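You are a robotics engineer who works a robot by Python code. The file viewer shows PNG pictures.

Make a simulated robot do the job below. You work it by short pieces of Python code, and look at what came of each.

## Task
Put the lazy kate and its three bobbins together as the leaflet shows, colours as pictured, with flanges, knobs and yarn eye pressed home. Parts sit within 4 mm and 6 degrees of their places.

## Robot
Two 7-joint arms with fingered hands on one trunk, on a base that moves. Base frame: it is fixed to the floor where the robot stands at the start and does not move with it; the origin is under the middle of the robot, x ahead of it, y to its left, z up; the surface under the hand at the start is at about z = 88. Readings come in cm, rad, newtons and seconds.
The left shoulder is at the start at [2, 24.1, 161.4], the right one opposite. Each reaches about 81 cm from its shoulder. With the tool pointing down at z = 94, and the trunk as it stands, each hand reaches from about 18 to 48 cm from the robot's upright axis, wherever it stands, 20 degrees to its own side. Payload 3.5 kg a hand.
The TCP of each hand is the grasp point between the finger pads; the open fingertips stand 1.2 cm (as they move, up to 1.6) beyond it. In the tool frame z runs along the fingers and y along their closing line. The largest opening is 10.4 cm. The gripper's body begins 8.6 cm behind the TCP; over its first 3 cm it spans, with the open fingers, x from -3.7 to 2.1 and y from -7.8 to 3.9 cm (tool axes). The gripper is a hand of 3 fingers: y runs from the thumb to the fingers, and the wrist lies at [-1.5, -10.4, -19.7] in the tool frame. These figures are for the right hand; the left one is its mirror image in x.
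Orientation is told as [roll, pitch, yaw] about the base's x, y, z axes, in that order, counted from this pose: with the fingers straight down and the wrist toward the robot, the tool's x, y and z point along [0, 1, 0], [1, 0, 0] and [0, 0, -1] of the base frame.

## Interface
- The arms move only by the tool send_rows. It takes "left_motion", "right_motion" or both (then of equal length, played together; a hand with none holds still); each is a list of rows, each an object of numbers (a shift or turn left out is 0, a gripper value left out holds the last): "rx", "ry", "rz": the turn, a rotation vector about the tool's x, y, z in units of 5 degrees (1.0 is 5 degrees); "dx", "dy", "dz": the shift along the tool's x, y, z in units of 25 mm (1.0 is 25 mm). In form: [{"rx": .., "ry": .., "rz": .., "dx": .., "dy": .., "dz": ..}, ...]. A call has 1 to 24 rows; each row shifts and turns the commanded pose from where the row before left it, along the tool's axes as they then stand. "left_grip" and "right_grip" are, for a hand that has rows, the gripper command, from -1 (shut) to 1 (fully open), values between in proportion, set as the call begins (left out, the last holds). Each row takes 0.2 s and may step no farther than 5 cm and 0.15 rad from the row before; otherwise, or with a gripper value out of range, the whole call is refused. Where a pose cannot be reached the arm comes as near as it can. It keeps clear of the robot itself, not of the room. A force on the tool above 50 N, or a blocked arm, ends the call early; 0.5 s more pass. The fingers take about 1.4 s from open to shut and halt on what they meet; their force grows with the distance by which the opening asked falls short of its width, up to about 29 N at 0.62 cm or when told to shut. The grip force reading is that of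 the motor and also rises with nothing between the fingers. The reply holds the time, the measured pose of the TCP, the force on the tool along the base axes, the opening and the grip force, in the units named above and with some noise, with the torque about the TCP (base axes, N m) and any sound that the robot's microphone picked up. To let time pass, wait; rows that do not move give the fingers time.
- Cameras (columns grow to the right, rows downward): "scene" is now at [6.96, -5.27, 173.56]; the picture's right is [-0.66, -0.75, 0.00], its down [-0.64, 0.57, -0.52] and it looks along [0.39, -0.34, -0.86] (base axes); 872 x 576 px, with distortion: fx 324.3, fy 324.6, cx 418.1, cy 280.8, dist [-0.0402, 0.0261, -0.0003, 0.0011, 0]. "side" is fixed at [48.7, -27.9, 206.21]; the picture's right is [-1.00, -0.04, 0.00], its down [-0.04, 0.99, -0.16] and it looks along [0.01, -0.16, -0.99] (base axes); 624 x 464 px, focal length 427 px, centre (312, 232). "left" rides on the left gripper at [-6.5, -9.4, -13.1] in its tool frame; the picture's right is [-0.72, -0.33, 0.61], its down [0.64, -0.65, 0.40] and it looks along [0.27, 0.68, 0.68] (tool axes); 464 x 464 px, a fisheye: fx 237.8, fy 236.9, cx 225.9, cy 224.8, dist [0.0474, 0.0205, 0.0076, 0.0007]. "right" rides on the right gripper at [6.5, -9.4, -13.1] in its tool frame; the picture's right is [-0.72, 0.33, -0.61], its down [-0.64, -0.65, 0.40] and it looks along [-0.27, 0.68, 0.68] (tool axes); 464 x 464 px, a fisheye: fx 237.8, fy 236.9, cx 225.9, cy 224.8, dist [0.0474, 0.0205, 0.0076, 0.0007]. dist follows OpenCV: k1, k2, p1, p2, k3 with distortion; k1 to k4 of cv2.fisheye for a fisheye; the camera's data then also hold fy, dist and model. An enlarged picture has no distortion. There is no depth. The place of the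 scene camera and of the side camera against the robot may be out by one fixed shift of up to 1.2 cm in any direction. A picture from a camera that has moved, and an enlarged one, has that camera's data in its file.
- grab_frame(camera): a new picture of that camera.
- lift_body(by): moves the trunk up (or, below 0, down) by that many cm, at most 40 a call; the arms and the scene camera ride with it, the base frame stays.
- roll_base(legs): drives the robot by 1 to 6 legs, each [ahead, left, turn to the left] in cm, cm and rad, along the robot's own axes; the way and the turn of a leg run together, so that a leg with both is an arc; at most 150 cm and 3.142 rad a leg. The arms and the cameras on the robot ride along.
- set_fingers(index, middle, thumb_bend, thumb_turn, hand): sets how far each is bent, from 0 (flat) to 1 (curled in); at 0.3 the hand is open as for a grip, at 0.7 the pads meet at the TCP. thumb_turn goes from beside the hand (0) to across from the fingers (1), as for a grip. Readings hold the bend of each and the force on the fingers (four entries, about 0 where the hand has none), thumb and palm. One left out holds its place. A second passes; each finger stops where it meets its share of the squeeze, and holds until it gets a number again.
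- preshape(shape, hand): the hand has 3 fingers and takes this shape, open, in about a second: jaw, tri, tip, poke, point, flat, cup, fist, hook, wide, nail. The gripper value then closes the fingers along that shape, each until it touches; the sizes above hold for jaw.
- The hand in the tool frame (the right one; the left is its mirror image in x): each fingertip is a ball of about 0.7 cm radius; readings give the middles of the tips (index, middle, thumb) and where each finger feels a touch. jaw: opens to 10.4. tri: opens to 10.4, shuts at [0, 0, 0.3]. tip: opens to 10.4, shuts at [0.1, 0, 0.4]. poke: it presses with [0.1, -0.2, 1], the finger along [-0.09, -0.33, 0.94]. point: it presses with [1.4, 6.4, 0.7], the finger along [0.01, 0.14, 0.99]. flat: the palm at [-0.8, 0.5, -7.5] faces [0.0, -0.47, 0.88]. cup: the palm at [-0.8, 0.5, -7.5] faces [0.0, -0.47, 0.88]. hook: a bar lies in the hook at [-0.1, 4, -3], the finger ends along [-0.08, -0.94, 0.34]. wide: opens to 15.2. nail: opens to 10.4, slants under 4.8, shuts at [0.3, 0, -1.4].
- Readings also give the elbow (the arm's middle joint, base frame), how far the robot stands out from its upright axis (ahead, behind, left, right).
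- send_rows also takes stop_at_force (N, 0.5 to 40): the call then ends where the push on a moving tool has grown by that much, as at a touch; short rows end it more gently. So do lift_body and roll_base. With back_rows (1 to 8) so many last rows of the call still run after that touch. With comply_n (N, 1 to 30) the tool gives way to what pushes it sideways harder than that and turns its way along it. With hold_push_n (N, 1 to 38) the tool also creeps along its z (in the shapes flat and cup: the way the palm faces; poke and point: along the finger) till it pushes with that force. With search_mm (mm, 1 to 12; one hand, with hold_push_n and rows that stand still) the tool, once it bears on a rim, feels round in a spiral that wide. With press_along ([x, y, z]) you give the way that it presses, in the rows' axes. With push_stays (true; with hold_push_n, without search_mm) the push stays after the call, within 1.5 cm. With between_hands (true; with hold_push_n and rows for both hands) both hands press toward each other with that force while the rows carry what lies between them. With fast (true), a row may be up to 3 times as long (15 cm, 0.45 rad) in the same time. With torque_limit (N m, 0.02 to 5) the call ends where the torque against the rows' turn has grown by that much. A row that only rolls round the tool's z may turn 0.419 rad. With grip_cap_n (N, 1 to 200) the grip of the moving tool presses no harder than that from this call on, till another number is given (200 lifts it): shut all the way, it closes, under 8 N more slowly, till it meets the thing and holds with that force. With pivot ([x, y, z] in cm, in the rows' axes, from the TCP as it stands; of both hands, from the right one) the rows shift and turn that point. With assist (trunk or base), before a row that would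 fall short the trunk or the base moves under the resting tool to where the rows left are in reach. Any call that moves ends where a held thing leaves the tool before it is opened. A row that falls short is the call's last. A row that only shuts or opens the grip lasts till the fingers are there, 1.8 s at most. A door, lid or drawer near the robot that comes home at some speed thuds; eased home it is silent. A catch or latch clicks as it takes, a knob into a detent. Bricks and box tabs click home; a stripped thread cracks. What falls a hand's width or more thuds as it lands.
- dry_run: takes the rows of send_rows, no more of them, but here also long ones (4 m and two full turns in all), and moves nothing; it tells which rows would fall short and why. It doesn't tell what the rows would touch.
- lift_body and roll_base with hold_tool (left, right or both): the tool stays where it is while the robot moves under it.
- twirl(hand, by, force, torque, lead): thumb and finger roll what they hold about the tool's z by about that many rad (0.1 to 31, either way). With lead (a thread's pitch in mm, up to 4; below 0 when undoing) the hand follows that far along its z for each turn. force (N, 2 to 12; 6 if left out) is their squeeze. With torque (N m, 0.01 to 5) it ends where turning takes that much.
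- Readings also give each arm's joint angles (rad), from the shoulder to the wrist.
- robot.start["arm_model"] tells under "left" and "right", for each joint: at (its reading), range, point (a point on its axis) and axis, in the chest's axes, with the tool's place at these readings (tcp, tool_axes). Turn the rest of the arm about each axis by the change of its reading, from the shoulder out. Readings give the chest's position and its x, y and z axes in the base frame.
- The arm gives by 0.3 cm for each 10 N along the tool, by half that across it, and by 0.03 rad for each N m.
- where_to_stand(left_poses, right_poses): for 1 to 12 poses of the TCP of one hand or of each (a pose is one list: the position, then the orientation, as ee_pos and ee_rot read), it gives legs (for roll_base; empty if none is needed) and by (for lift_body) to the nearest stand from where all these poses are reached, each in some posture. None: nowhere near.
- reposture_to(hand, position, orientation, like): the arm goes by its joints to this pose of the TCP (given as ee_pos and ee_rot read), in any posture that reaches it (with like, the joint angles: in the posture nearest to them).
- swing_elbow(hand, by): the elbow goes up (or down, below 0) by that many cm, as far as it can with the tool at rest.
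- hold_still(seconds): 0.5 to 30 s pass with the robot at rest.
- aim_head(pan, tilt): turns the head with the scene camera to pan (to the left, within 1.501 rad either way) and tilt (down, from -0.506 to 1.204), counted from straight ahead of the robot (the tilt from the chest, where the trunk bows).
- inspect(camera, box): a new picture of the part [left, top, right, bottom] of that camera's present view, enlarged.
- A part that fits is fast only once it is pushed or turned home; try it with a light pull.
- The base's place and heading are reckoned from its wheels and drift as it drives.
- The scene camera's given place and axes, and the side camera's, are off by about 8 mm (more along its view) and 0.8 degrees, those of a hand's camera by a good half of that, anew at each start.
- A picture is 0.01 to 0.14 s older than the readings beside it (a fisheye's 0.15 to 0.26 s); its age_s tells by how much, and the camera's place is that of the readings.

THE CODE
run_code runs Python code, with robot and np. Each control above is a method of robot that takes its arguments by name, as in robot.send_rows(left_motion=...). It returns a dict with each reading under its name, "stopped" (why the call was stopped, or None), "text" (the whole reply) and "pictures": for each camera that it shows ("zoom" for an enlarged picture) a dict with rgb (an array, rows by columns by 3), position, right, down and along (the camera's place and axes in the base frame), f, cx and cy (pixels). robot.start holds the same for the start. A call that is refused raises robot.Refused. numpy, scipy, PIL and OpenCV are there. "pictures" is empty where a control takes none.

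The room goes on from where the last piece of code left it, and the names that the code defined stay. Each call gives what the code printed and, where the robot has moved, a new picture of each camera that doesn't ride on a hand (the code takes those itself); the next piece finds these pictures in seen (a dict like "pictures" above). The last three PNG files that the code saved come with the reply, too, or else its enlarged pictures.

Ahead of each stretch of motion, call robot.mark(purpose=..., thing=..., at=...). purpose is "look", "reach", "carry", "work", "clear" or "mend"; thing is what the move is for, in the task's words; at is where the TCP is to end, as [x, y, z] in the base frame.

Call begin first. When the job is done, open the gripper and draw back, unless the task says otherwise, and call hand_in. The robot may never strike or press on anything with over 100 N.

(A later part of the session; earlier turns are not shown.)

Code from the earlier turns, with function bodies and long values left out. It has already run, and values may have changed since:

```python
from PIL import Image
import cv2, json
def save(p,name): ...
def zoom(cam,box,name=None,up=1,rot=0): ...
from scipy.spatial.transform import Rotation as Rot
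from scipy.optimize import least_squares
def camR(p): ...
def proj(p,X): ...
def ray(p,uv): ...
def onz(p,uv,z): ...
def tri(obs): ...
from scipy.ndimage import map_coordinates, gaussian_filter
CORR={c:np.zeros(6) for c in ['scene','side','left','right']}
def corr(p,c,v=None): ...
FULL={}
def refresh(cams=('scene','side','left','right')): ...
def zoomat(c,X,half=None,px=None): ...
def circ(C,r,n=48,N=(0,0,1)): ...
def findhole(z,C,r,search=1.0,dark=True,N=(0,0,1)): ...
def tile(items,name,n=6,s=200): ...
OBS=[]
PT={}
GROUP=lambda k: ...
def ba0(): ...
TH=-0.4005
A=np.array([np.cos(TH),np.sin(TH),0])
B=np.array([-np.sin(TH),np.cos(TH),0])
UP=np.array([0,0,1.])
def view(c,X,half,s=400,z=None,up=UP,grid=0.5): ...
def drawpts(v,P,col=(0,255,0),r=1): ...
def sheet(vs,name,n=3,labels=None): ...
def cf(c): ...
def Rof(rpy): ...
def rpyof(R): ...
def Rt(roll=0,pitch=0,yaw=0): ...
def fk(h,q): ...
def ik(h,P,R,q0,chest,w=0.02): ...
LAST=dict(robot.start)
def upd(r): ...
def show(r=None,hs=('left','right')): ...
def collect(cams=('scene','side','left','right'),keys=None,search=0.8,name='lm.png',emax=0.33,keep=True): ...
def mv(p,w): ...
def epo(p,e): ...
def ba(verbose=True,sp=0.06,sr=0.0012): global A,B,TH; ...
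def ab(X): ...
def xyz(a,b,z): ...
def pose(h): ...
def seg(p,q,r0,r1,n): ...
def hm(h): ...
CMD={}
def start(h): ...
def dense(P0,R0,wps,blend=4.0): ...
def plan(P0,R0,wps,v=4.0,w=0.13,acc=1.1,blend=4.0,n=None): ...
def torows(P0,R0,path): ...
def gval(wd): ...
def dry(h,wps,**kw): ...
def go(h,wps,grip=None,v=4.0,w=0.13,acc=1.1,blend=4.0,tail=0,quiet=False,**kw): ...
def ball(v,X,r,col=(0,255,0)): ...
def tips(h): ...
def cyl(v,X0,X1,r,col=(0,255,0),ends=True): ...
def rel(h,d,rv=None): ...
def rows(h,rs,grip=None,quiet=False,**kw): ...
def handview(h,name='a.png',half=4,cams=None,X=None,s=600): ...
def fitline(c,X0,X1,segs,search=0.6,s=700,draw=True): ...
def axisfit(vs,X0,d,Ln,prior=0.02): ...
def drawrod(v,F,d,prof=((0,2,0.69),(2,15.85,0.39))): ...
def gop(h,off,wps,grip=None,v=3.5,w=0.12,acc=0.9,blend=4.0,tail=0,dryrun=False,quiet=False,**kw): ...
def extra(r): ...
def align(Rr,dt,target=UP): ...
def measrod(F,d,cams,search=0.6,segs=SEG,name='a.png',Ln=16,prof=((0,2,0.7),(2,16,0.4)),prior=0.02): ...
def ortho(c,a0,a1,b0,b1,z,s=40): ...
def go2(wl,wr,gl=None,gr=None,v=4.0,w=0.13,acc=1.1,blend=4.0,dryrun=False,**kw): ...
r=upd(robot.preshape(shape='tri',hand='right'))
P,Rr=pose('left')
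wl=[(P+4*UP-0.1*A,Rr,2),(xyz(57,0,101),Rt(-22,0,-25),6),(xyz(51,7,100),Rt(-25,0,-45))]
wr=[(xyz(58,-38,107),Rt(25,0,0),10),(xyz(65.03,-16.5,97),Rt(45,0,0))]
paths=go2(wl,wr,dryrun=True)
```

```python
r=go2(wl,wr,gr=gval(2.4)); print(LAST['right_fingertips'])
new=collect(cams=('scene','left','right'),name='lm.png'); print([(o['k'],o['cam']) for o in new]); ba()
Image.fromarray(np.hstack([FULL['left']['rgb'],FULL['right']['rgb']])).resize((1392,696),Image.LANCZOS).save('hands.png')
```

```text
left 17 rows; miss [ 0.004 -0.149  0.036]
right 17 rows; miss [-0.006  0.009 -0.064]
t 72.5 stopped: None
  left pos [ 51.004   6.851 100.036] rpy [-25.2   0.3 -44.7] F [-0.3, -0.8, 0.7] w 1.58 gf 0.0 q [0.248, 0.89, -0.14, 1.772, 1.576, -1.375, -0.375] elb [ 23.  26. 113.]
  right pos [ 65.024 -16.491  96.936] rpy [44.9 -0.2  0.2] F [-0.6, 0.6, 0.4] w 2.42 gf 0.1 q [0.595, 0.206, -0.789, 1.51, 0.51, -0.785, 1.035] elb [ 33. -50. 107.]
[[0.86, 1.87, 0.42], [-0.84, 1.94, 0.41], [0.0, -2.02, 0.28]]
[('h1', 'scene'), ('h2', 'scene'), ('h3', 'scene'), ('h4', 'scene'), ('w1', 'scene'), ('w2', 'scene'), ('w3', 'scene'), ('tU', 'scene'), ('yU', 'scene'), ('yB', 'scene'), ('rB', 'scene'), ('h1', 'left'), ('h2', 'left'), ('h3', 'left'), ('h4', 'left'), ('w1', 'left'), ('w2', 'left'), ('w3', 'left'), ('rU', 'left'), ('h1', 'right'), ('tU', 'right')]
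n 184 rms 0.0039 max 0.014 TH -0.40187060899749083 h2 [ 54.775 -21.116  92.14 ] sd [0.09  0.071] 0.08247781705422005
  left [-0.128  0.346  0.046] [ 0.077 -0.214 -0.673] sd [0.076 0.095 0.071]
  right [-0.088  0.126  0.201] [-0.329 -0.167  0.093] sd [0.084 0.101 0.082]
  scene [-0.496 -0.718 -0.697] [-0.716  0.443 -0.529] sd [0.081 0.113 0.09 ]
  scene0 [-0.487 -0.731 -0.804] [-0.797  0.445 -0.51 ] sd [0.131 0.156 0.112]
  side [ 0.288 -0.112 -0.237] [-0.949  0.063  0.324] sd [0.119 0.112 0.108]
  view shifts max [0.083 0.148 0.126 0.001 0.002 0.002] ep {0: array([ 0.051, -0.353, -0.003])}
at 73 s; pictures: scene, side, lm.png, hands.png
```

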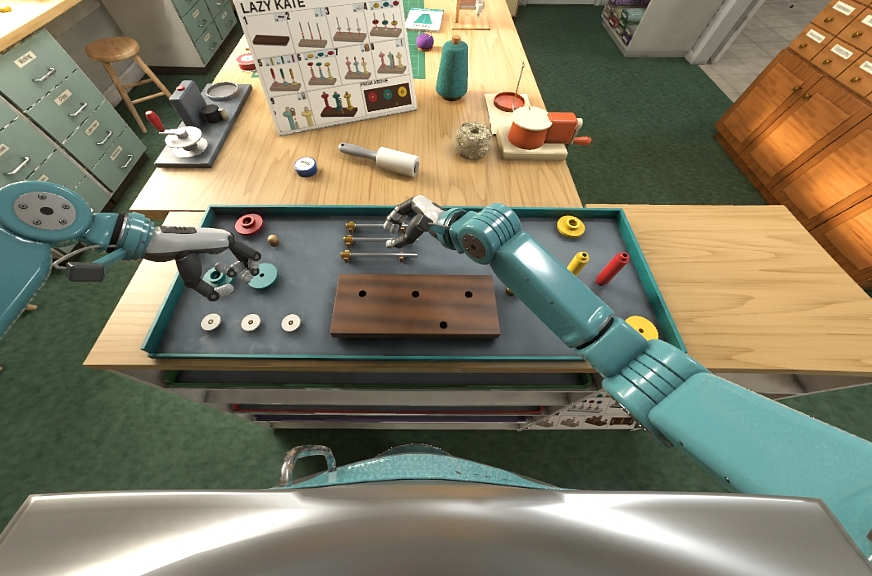

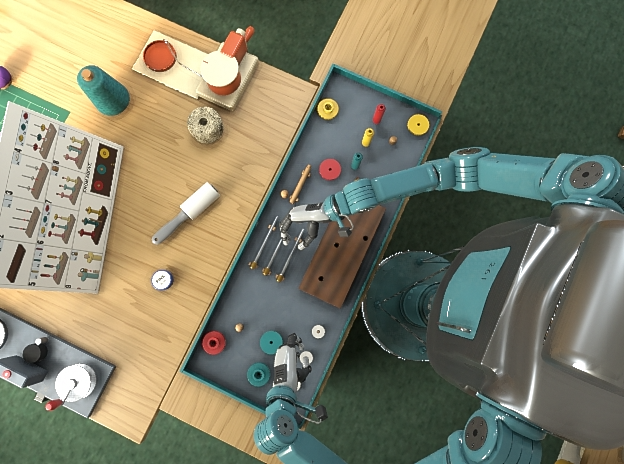

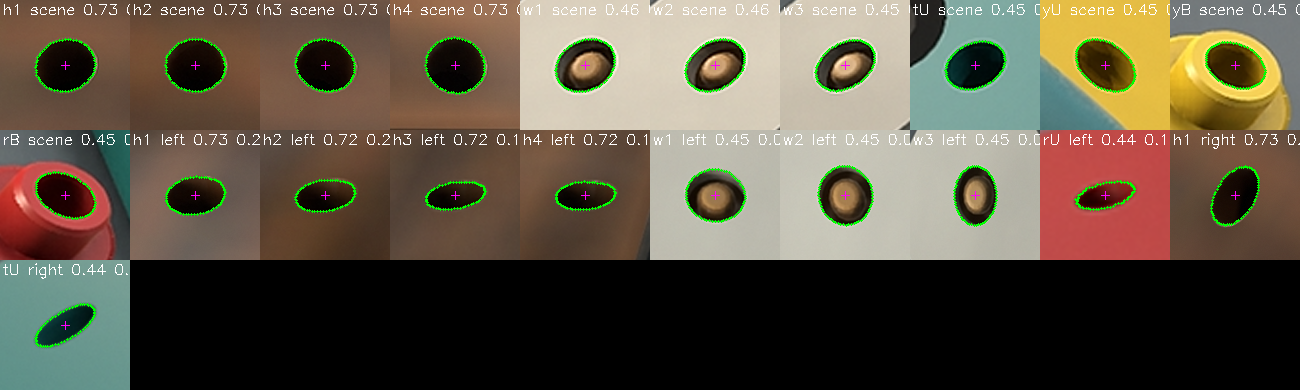

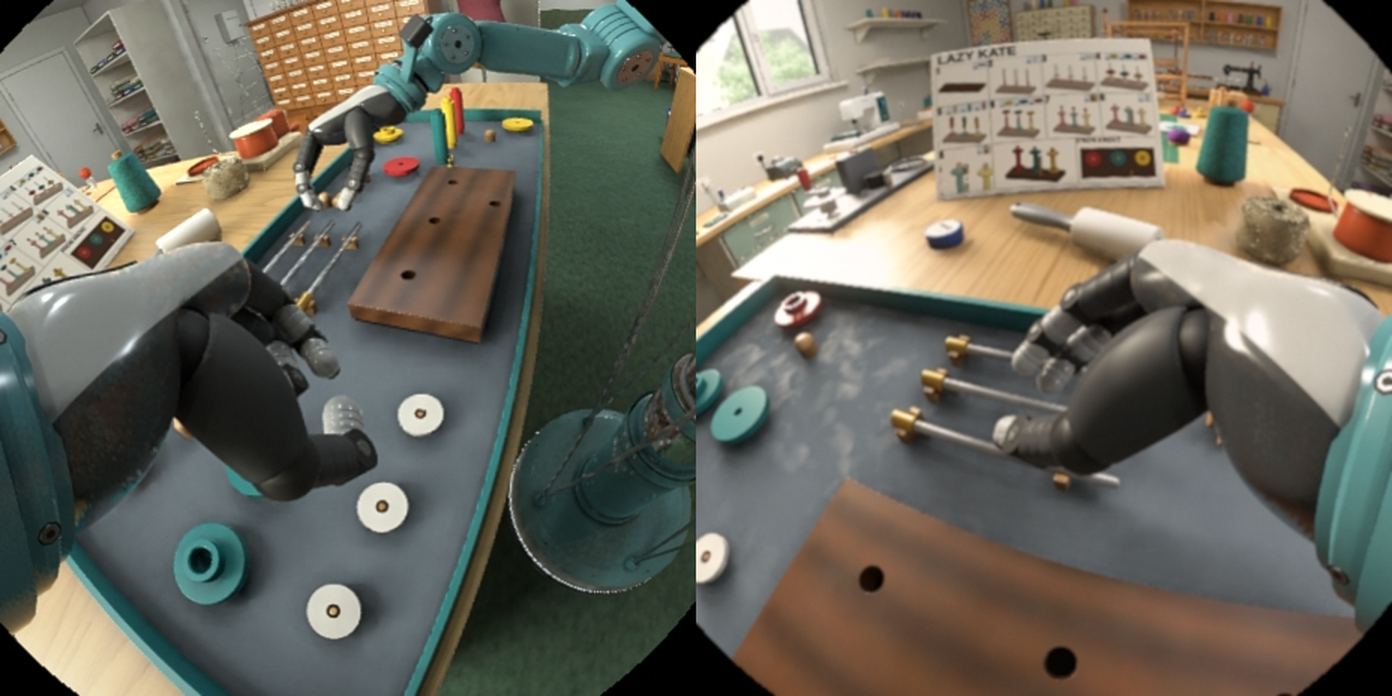

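```python
REG={}
def corr(p,c,v=None):
    vv=CORR[c] if v is None else v
    q=dict(p); R0=camR(p); R1=R0@Rot.from_rotvec(vv[3:]).as_matrix()
    q['position']=p['position']+R0@vv[:3]; q['right'],q['down'],q['along']=R1.T
    if v is None and c in REG and np.allclose(REG[c][0],p['position']) and np.allclose(REG[c][1],p['along']): q=mv(q,REG[c][2])
    return q
def register(cams=('scene','left','right'),keys=None,keep=True,verbose=True):
    for c in cams: REG.pop(c,None)
    new=collect(cams,keys=keys,search=0.35,name=None,keep=False); out=[]
    for c in cams:
        os=[o for o in new if o['cam']==c and np.allclose(o['p']['position'],FULL[c]['position'])]
        if c=='side' or not os: continue
        def f(w):
            r=[]
            for o in os:
                p=mv(corr(o['p'],c,CORR[c]),w); r+=list((proj(p,PT[o['k']])[0]-o['uv'])/p['f']*np.linalg.norm(PT[o['k']]-p['position'])/0.01)
            return np.r_[r,w[:3]/0.07,w[3:]/0.0015]
        o=least_squares(f,np.zeros(6),loss='soft_l1',f_scale=2,x_scale=[1,1,1,.02,.02,.02]); REG[c]=(FULL[c]['position'].copy(),FULL[c]['along'].copy(),o.x)
        e=np.abs(o.fun[:-6]).max()*0.01; out.append(f"{c}:{len(os)} e{e:.3f} s{np.linalg.norm(o.x[:3]):.2f}")
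        if keep and e<0.04 and np.linalg.norm(o.x[:3])<0.25: OBS.extend(os)
    if verbose: print('reg',out)
def fitline(c,X0,X1,segs,search=0.6,s=700,lum=0.12):
    X0=np.array(X0,float);X1=np.array(X1,float);Ln=np.linalg.norm(X1-X0);d=(X1-X0)/Ln
    lo=min(q[0] for q in segs);hi=max(q[1] for q in segs)
    v=view(c,X0+d*(lo+hi)/2,(hi-lo)/2+search+1.2,s)
    if v is None: return None
    n=np.cross(d,X0-v['position']);n/=np.linalg.norm(n)
    lg=np.log(gaussian_filter(v['rgb'].astype(float),(0.8,0.8,0))+25); m=lg.mean(2,keepdims=True); img=np.concatenate([lg-m,lum*np.minimum(m,np.log(175))],2)
    valid=cv2.erode((v['rgb'].sum(2)>0).astype(np.uint8),np.ones((9,9),np.uint8)).astype(float)
    ss=np.concatenate([np.arange(a,b,0.1) for a,b,r in segs]); rr=np.concatenate([np.full(len(np.arange(a,b,0.1)),r) for a,b,r in segs])
    st=0.01; off=np.arange(-search-rr.max()-0.1,search+rr.max()+0.1,st)
    G=X0+ss[:,None,None]*d+off[None,:,None]*n; uv=proj(v,G.reshape(-1,3)).reshape(len(ss),len(off),2)
    I=np.stack([map_coordinates(img[...,k],[uv[...,1],uv[...,0]],order=1,mode='nearest') for k in range(4)],-1)
    ok=map_coordinates(valid,[uv[...,1],uv[...,0]],order=0,mode='constant')
    g=np.linalg.norm(np.gradient(gaussian_filter(I,(2,1.5,0)),axis=1),axis=2)/st*ok; g=np.sqrt(g+0.05)
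    def score(o0,o1):
        o=o0[...,None]+(o1-o0)[...,None]*(ss-lo)/(hi-lo); ii=np.broadcast_to(np.arange(len(ss)),o.shape)
        a=map_coordinates(g,[ii,(o-rr-off[0])/st],order=1,mode='nearest'); b=map_coordinates(g,[ii,(o+rr-off[0])/st],order=1,mode='nearest')
        return np.sqrt(a*b).mean(-1)
    t=np.arange(-search,search+1e-6,0.03); o0,o1=np.meshgrid(t,t); sc=score(o0,o1); i=sc.argmax(); b0,b1=o0.flat[i],o1.flat[i]
    t=np.arange(-0.04,0.041,0.004); o0,o1=np.meshgrid(b0+t,b1+t); s2=score(o0,o1); i=s2.argmax(); b0,b1=o0.flat[i],o1.flat[i]
    Y0=X0+lo*d+b0*n; Y1=X0+hi*d+b1*n
    N=np.cross(Y0-v['position'],Y1-v['position']); N/=np.linalg.norm(N)
    v['N']=N; v['q']=s2.max()/np.median(sc); v['off']=(b0,b1); v['span']=(lo,hi)
    return v
SEG=[(0.3,1.8,0.69),(2.3,15.6,0.39)]
register()
RODP=[]
for i,a in enumerate([65.03,69.02,73.0]):
    RODP.append(measrod(xyz(a,-5.6,90.7),-B,['side','scene','left','right'],0.4,SEG,name='a.png' if i==0 else None))
```

```text
reg ['scene:11 e0.007 s0.03', 'left:8 e0.012 s0.03', 'right:2 e0.001 s0.01']
F [64.912 -5.6   90.704] d [ 0.004 -1.    -0.006] res [-0.022 -0.019 -0.026 -0.026 -0.01  -0.006  0.056  0.048] q [1.63, 1.78, 1.32, 1.29]
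F [69.096 -5.6   90.623] d [-0.003 -1.     0.005] res [-0.016 -0.037  0.002 -0.044 -0.037 -0.067  0.049  0.143] q [1.51, 1.62, 1.23, 1.31]
F [72.912 -5.6   90.677] d [ 0.005 -1.    -0.   ] res [-0.019 -0.013 -0.012 -0.059 -0.069 -0.045  0.096  0.115] q [1.59, 1.56, 1.18, 1.22]
at 73 s; pictures: a.png
```

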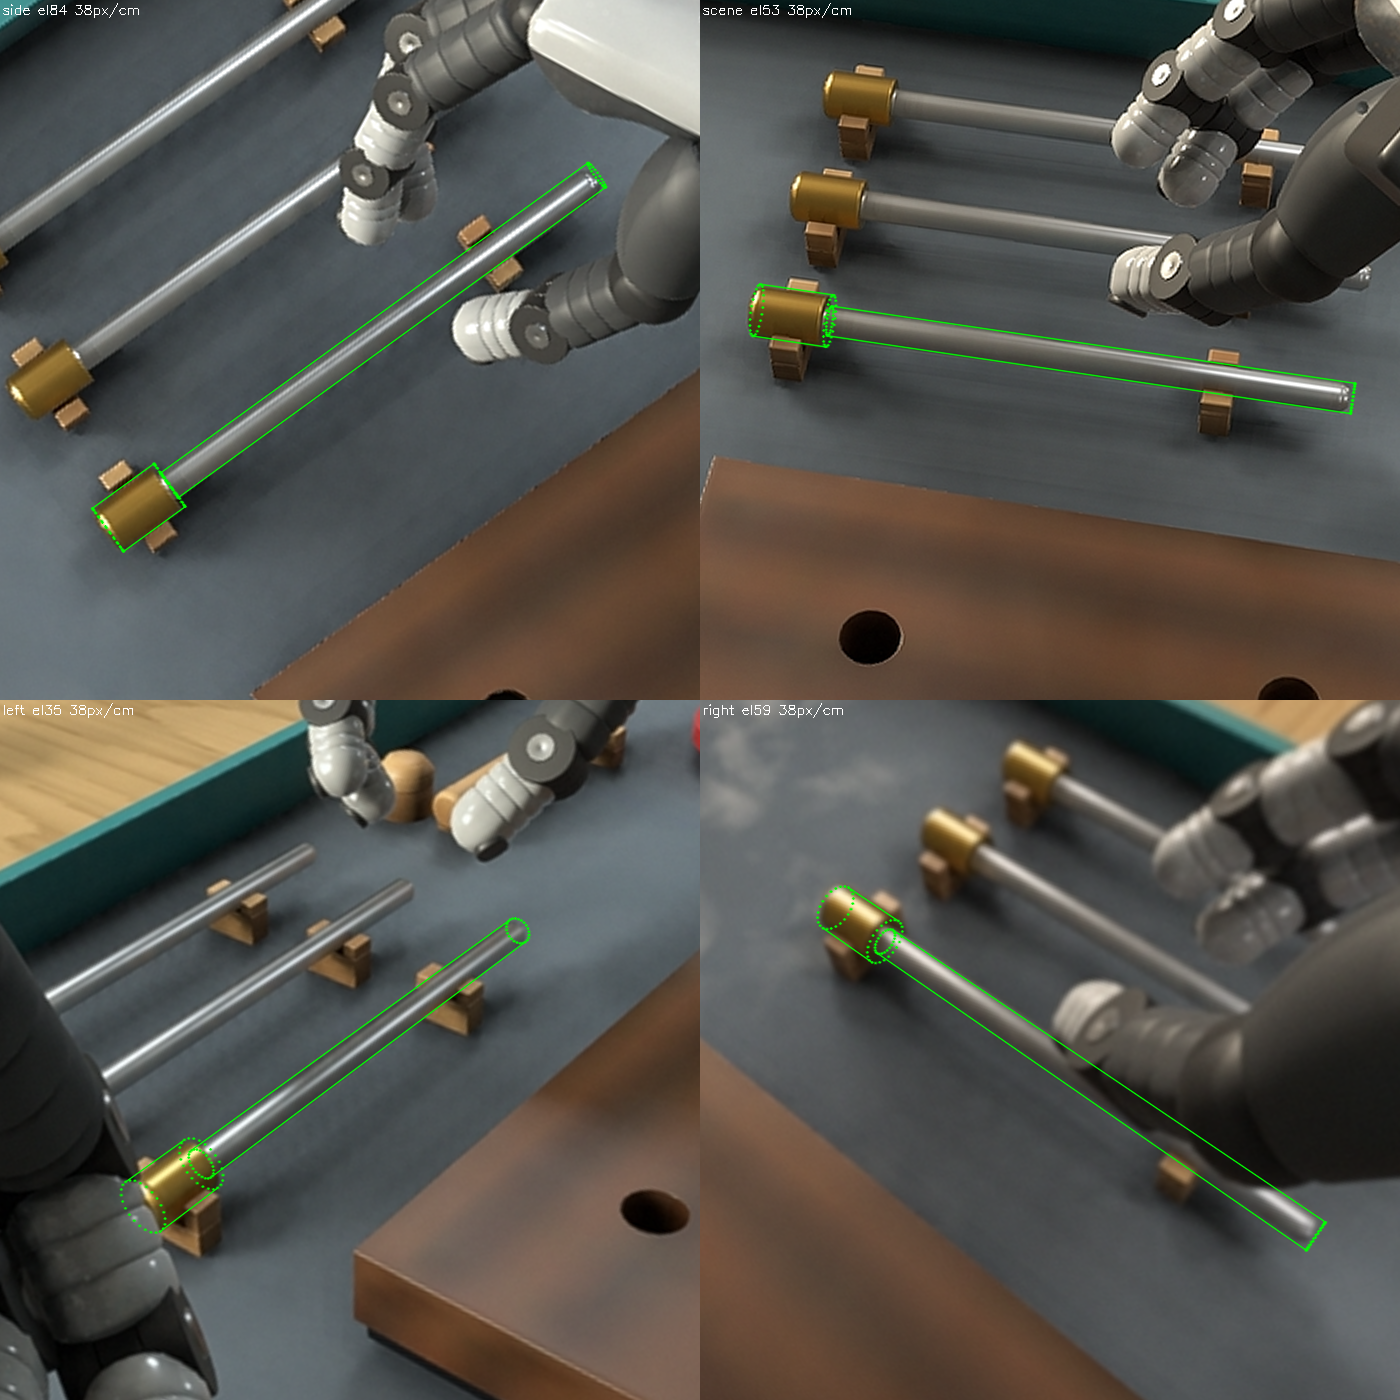

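```python
GT=np.array([0,0,0.37])
G=xyz(64.9,-15.0,90.62); R45=Rt(45,0,0)
robot.mark(purpose='reach',thing='first rod',at=list(G-R45@GT))
r=gop('right',GT,[(G+2.5*UP,R45,1.5),(G,R45)],grip=gval(1.7),v=1.5,acc=0.5,tail=1)
print([ab(t) for t in tips('right')])
vs=handview('right',half=4,cams=['left','scene','right'],X=G,s=460)
```

```text
9 rows; miss [ 0.001 -0.068  0.065] [-0.24 -0.52  0.28]
t 74.8 stopped: None
  right pos [ 64.901 -15.33   90.947] rpy [45.  -0.6  0.3] F [-2.2, 0.9, 3.9] w 1.63 gf 0.0 q [0.559, 0.141, -0.822, 1.3, 0.499, -0.59, 0.963] elb [ 33. -48. 106.]
   tips [[0.91, 1.5, 0.46], [-0.8, 1.43, 0.29], [-0.01, -1.69, 0.33]] ff [0.0, 4.9, 0.0, 0.1, 0.0, 0.0] touch [None, [-1.14, 3.94, -1.02], None]
[array([ 66.393, -14.354,  91.279]), array([ 66.34 , -15.684,  90.19 ]), array([ 63.212, -15.112,  90.689])]
at 75 s; pictures: scene, side, a.png
```

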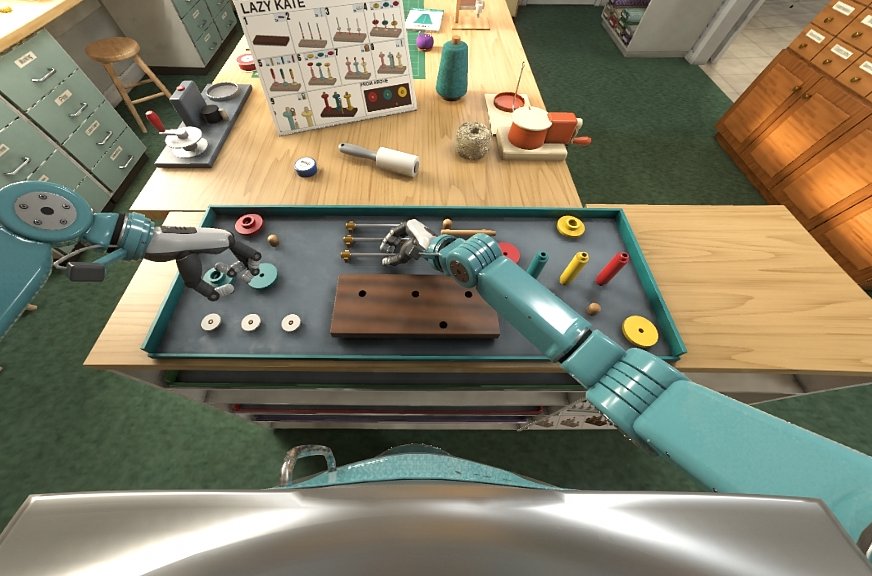

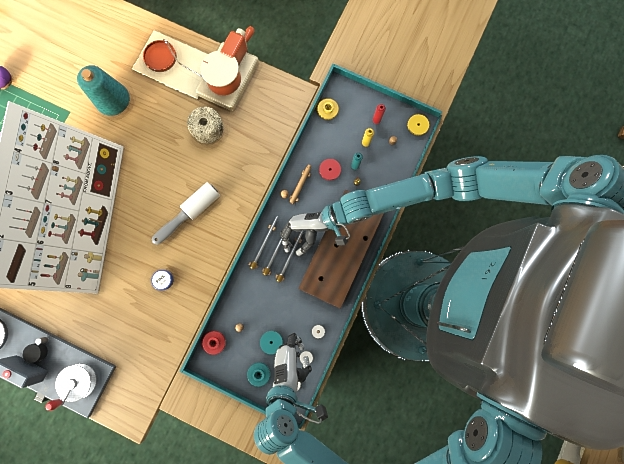

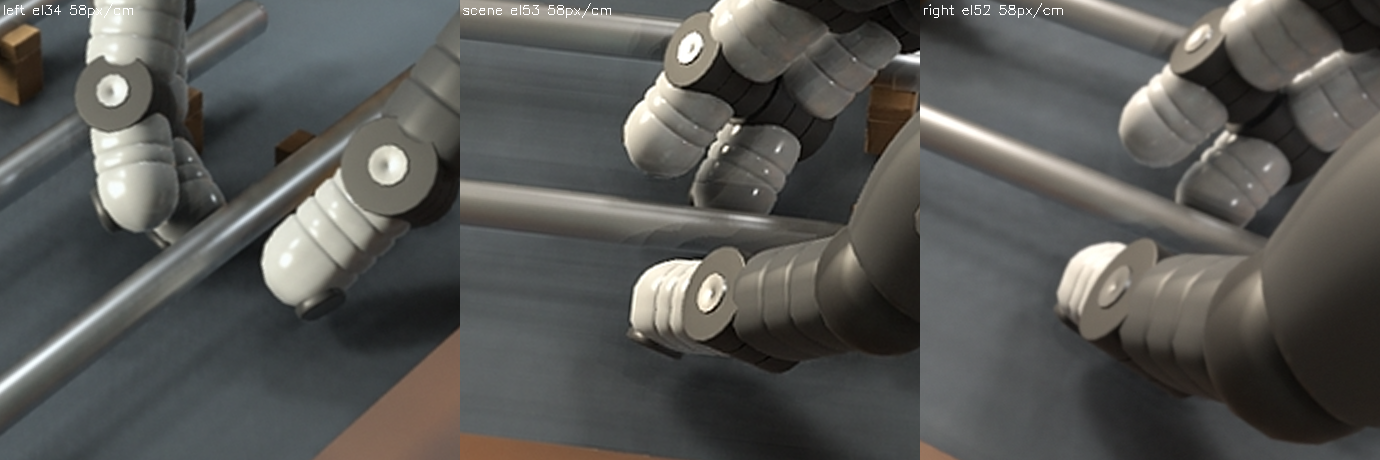

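```python
r=rows('right',[{}],grip=-1,grip_cap_n=8); print(r.get('right_touch'),r['right_bend'])
vs=handview('right',half=4,cams=['left','scene','right'],X=G,s=460)
```

```text
t 76.3 stopped: None
  right pos [ 65.007 -15.35   90.957] rpy [45.1 -0.6  0.2] F [-0.1, -0.4, 4.4] w 0.19 gf 8.1 q [0.562, 0.141, -0.822, 1.297, 0.506, -0.59, 0.962] elb [ 33. -48. 106.]
   tips [[0.83, 0.72, 0.41], [-0.87, 0.9, 0.38], [-0.02, -0.8, 0.31]] ff [4.5, 6.3, 0.0, 0.0, 8.3, 0.1] tq [0.02, -0.08, 0.03]
[[0.55, 0.41, 0.72], [-0.99, 0.5, 0.54], [-0.06, -0.37, 0.29]] [0.7, 0.69, 0.69, 1.0]
at 76 s; pictures: scene, side, a.png
```

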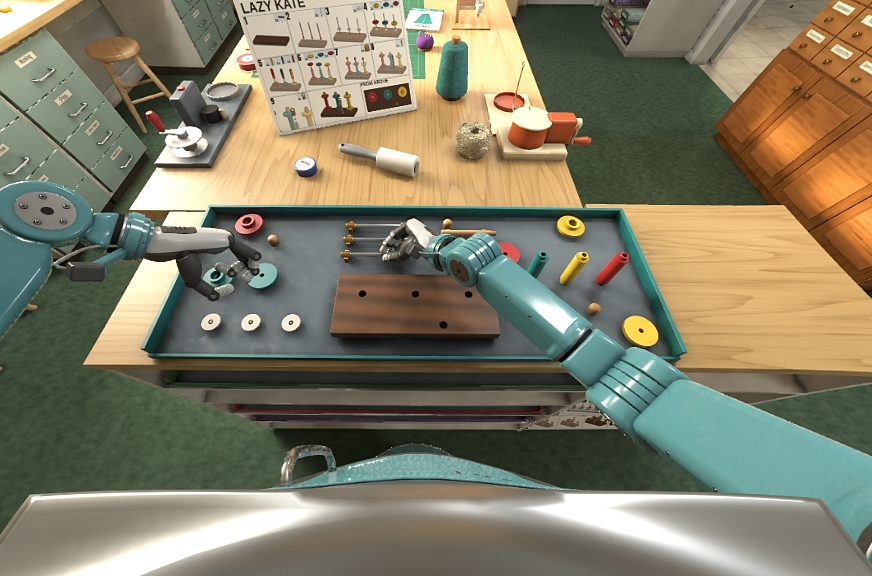

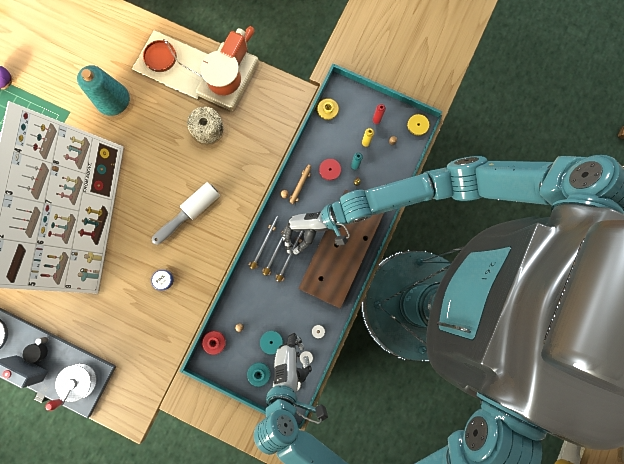

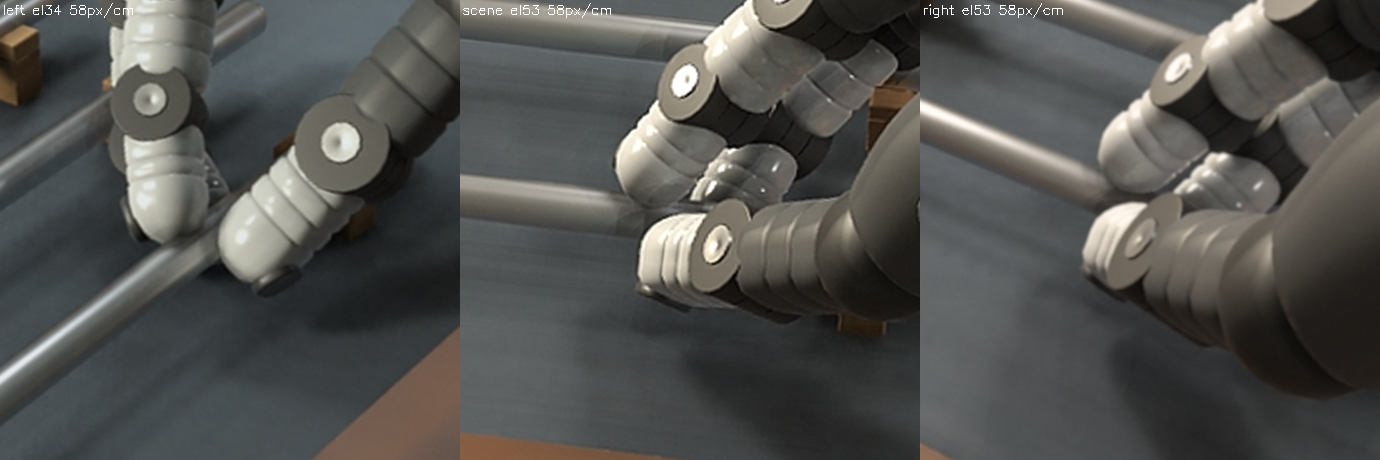

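```python
robot.mark(purpose='carry',thing='first rod',at=list(PT['h1']+8*UP))
r=rows('right',[rel('right',0.4*UP),rel('right',0.7*UP+0.05*B),rel('right',0.8*UP+0.12*B),rel('right',0.5*UP+0.1*B),{}]); print(r.get('right_touch'),r['right_bend'])
register(); P,Rr=pose('right'); G=P+Rr@GT
vs=[view(c,G+2*B,9,660) for c in ['left','scene','right','side']]; sheet(vs,'a.png',2)
```

```text
t 77.4 stopped: None
  right pos [ 64.882 -15.055  93.087] rpy [45.  -0.2  0.5] F [0.5, -0.3, 0.1] w 0.03 gf 5.8 q [0.567, 0.141, -0.805, 1.37, 0.48, -0.672, 0.991] elb [ 33. -48. 107.]
   tips [[0.81, 0.46, 0.24], [-0.87, 0.9, 0.38], [0.03, -0.8, 0.33]] ff [1.1, 4.7, 0.0, 0.1, 4.9, 0.1] tq [0.01, 0.07, 0.03]
[[0.42, 0.23, 0.61], [-0.65, 0.5, 0.23], [-0.12, -0.17, 0.41]] [0.71, 0.69, 0.7, 1.0]
reg ['scene:12 e0.008 s0.02', 'left:7 e0.012 s0.04', 'right:1 e0.002 s0.26']
at 77 s; pictures: scene, side, a.png
```

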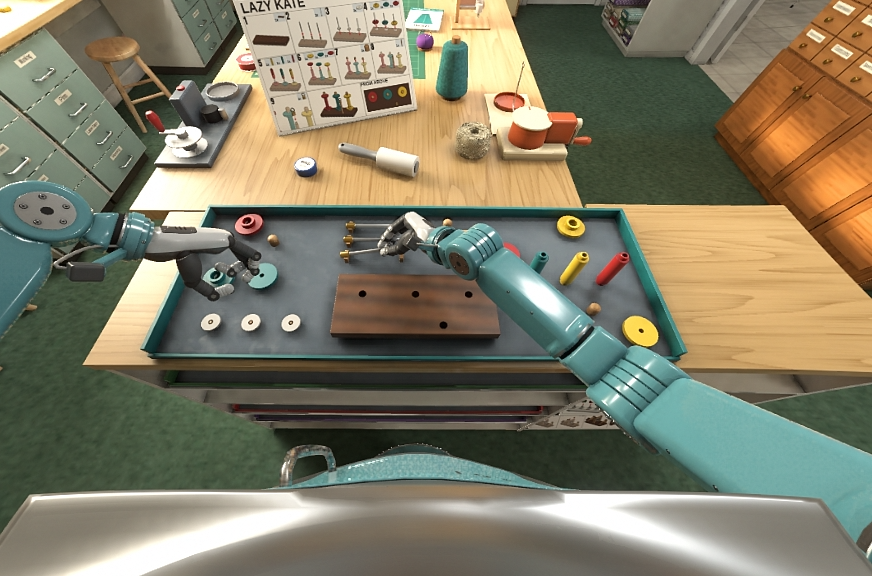

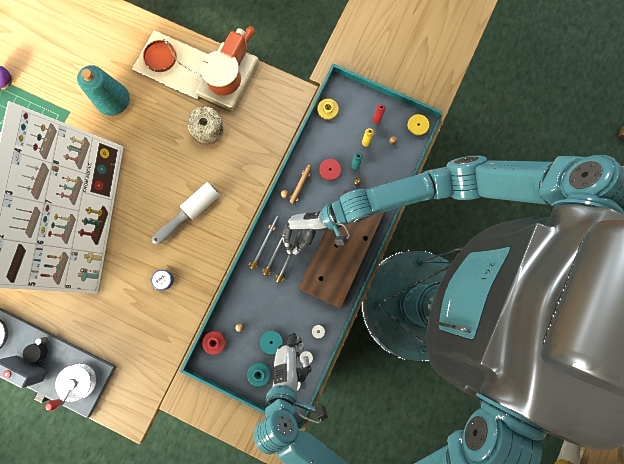

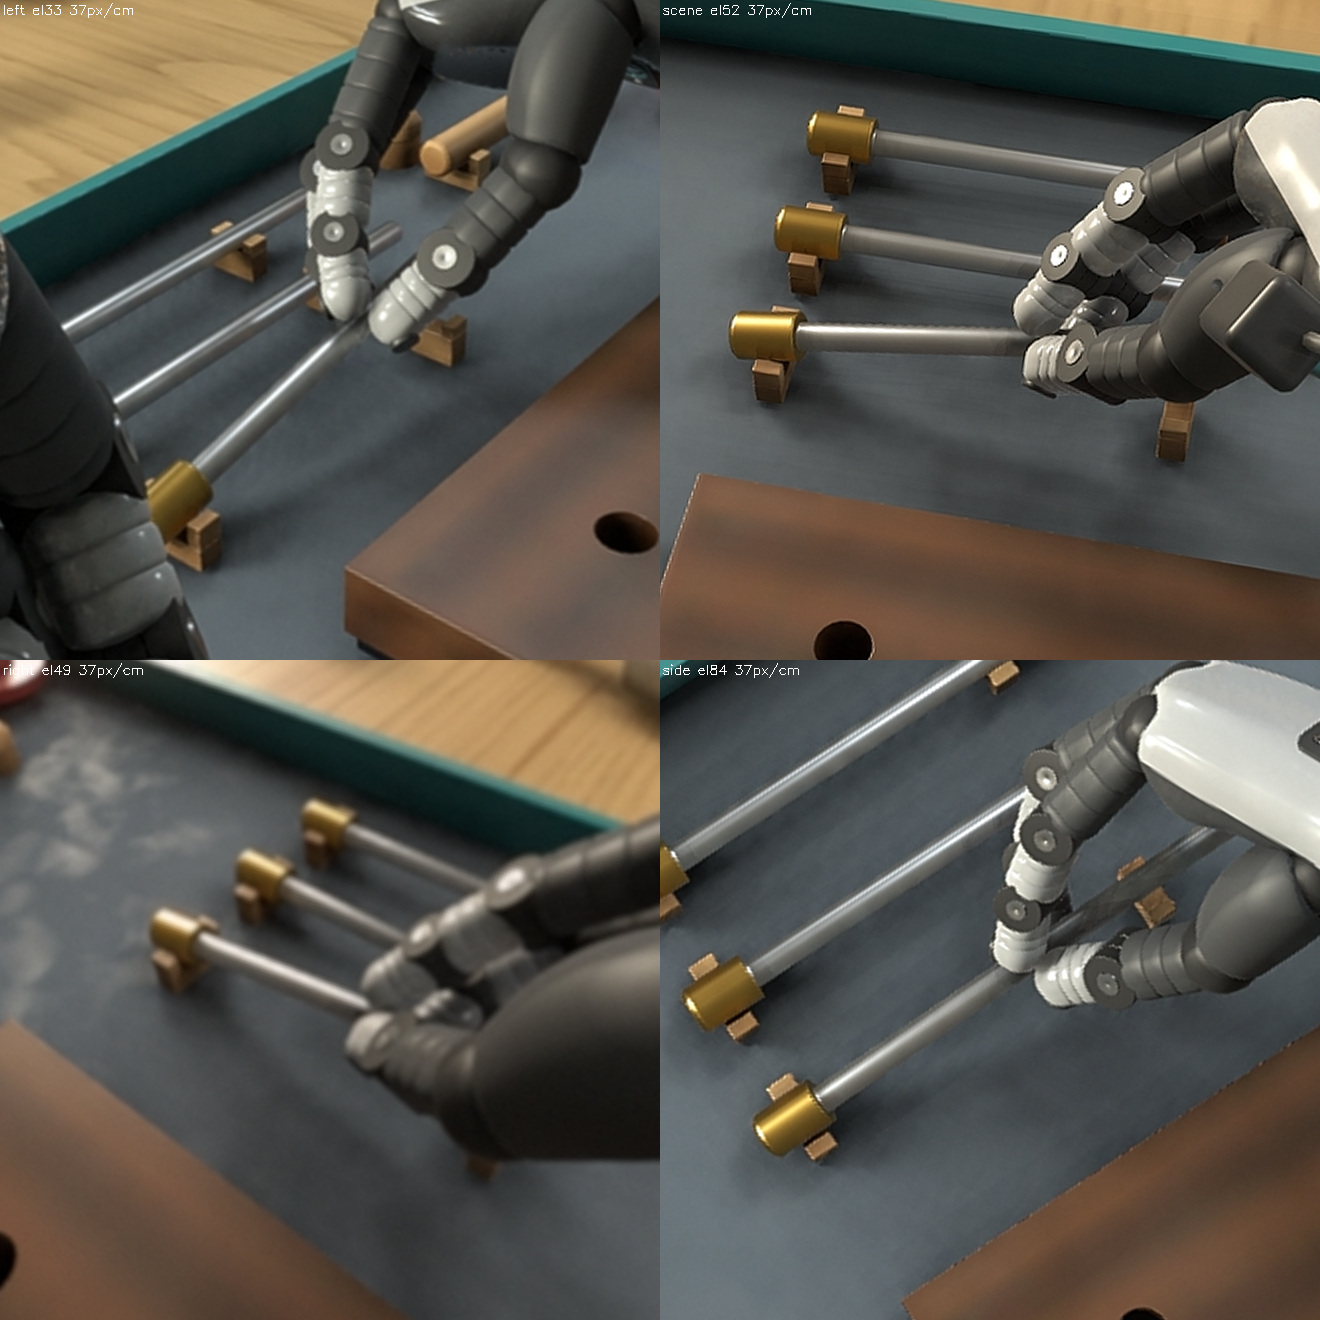

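```python
def arc(a,deg,L=8.9): return xyz(a,-6.1-L*np.cos(np.radians(deg)),90.6+L*np.sin(np.radians(deg)))
r=gop('right',GT,[(arc(64.93,30),R45,3),(arc(64.93,45),R45)],grip=-1,v=1.3,acc=0.5,tail=1)
register(); P,Rr=pose('right'); G=P+Rr@GT
d=-B*np.cos(0.72)+UP*np.sin(0.72)
F,d=measrod(G-9.35*d,d,['side','scene','left','right'],1.0,[(0.3,1.8,0.69),(2.3,8,0.39)])
print('tool',Rr.T@(F+9.35*d-P),Rr.T@d)
```

```text
8 rows; miss [0.123 0.008 0.042] [-0.09  0.29 -0.41]
t 79.3 stopped: None
  right pos [ 65.053 -12.646  97.197] rpy [44.8  0.2 -0.4] F [-0.4, 0.4, 0.3] w 0.0 gf 7.9 q [0.609, 0.093, -0.801, 1.443, 0.405, -0.805, 1.091] elb [ 34. -46. 107.]
   tips [[0.9, 0.37, 0.25], [-0.88, 0.74, 0.26], [0.0, -0.59, 0.29]] ff [1.3, 5.9, 0.0, 0.0, 5.5, 0.1] touch [[0.29, 0.33, 0.33], [-0.53, 0.46, 0.4], [-0.15, 0.02, 0.28]]
reg ['scene:12 e0.007 s0.01', 'left:7 e0.011 s0.05', 'right:2 e0.003 s0.21']
F [64.931 -5.604 90.487] d [ 0.043 -0.725  0.688] res [-0.003  0.005 -0.026 -0.049  0.008 -0.006  0.021  0.051] q [1.9, 1.91, 1.91, 1.83]
tool [-0.005  0.276  0.387] [-0.029  0.045 -0.999]
at 79 s; pictures: scene, side, a.png
```

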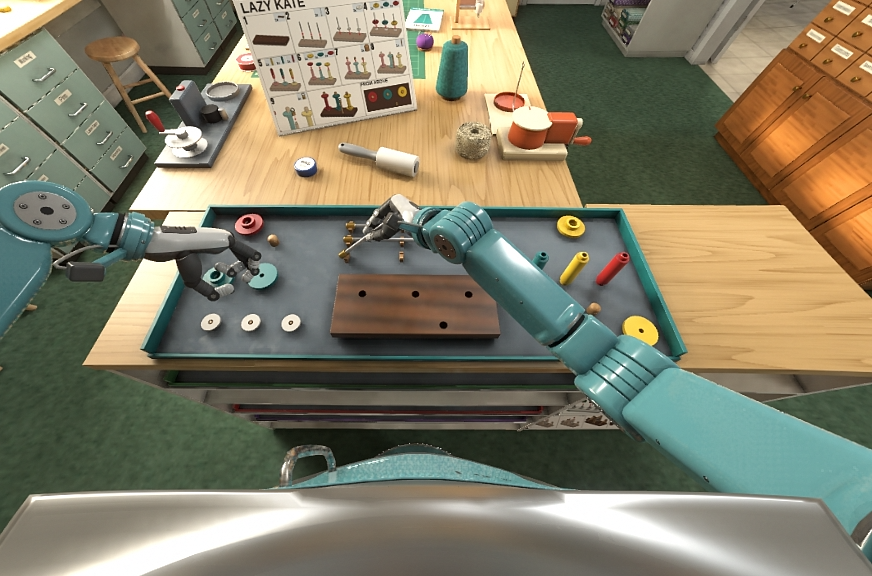

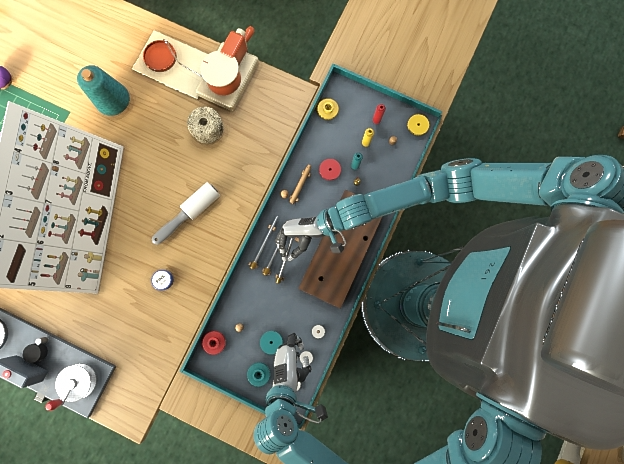

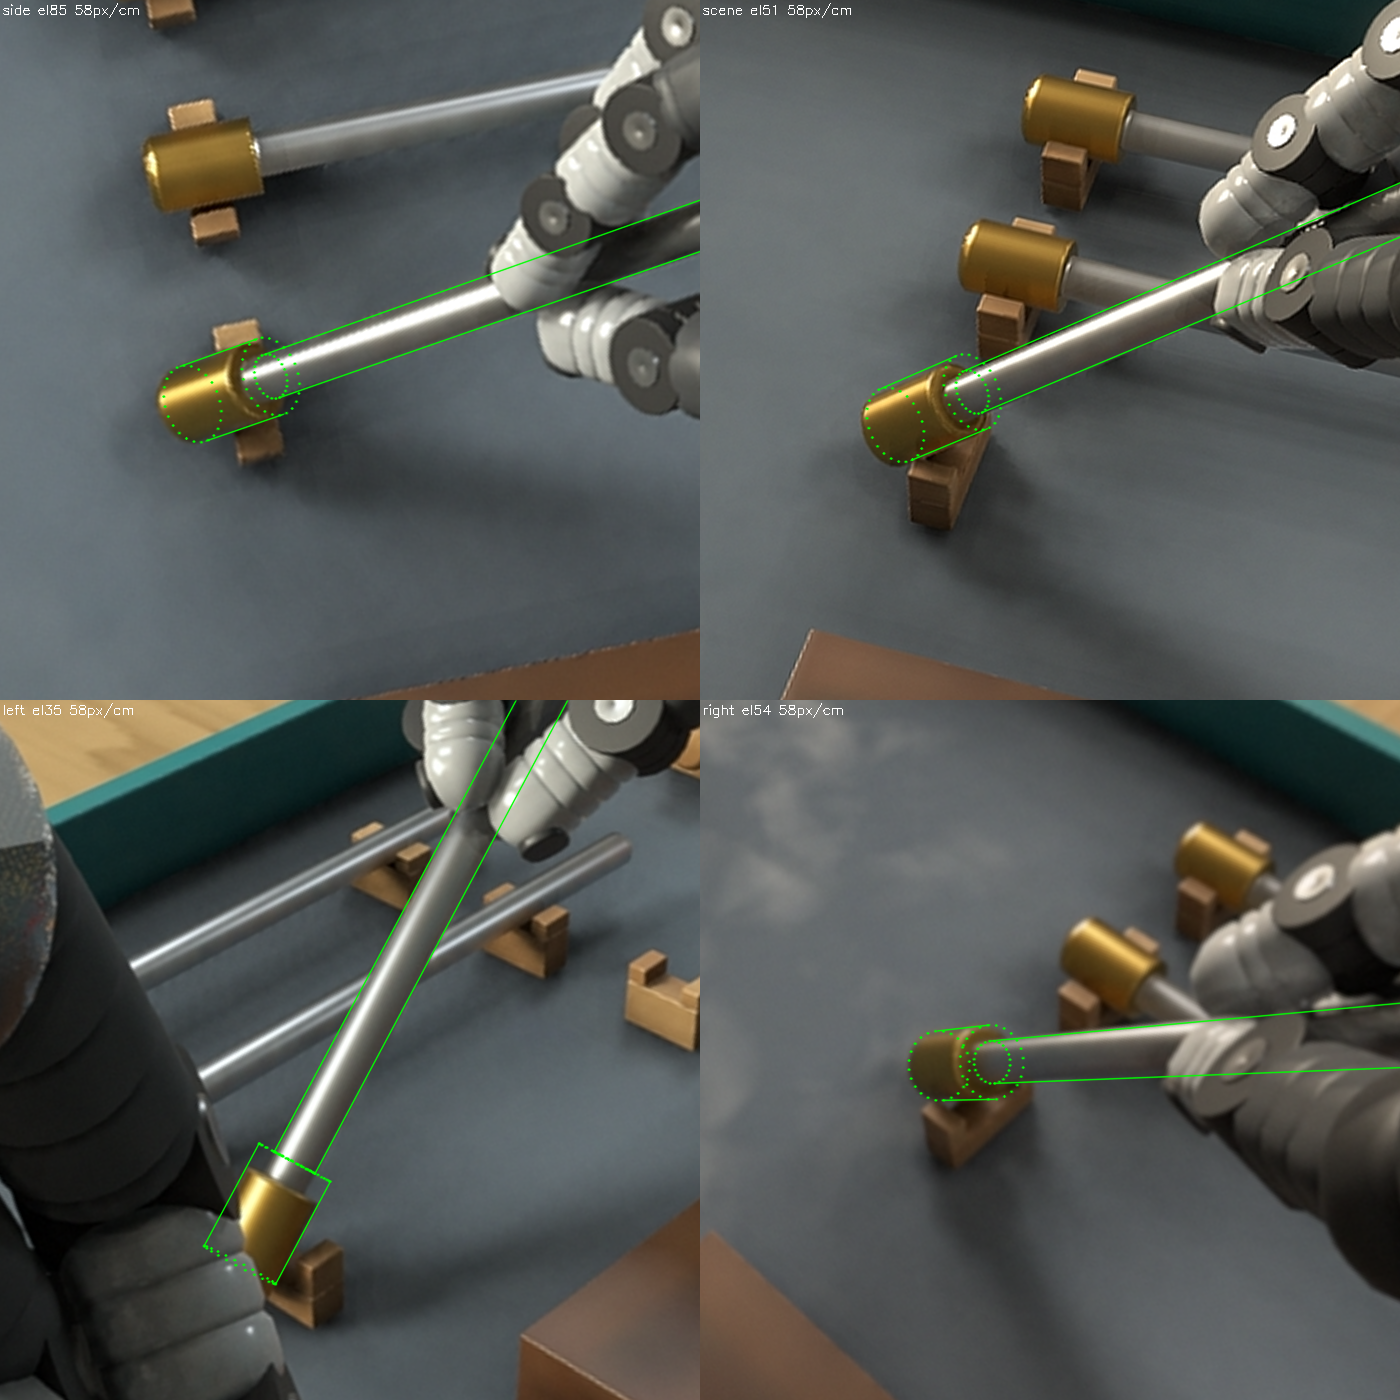

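```python
F=F-0.33*d; Ft=Rr.T@(F-P); dt=Rr.T@d
Rf=align(Rt(0,0,20),dt); print(np.degrees(rpyof(Rf)-[0,0,TH]))
wp=[(xyz(64.9,-5.4,91.6),Rt(30,0,0),2.5),(xyz(63.5,-6,94.3),Rt(12,0,6),3),(xyz(55.5,-10.7,94.3),Rf,1.5),(PT['h1']+0.7*UP,Rf)]
path=gop('right',Ft,wp,dryrun=True,v=2.2,w=0.09,acc=0.6)
r=gop('right',Ft,wp,v=2.2,w=0.09,acc=0.6,tail=1,grip_cap_n=5)
if not r['stopped']:
    register(); P,Rr=pose('right')
    F,d=measrod(P+Rr@Ft,Rr@dt,['scene','left','right','side'],0.8,[(0.3,1.8,0.69),(2.3,8,0.39)])
    print('tool',Rr.T@(F+9.7*d-P),Rr.T@d)
```

```text
[-1.669 -2.581 20.038]
15 rows every row is in reach
16 rows; miss [0.163 0.236 0.013] [ 0.03  0.46 -0.68]
t 82.7 stopped: None
  right pos [ 54.655 -10.959 102.907] rpy [-1.7 -2.1 19.4] F [0.2, 0.2, -0.1] w 0.0 gf 4.8 q [1.192, 0.023, -1.471, 1.73, 0.487, -1.548, 1.262] elb [ 44. -44. 119.]
   tips [[0.91, 0.46, 0.38], [-0.99, 0.61, 0.32], [-0.01, -0.45, 0.11]] ff [3.0, 2.7, 0.0, 0.0, 2.1, 0.0] touch [[0.36, 0.69, 0.34], [-0.38, 0.71, 0.17], [-0.02, 0.22, 0.2]]
reg ['scene:9 e0.008 s0.01', 'left:7 e0.007 s0.04', 'right:9 e0.011 s0.10']
F [ 55.083 -11.511  92.851] d [-0.01   0.072  0.997] res [-0.033 -0.038  0.22   0.248  0.098  0.112 -0.279 -0.314] q [2.38, 2.09, 1.77, 1.54]
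tool [0.038 0.349 0.394] [ 0.042  0.052 -0.998]
at 83 s; pictures: scene, side, a.png
```

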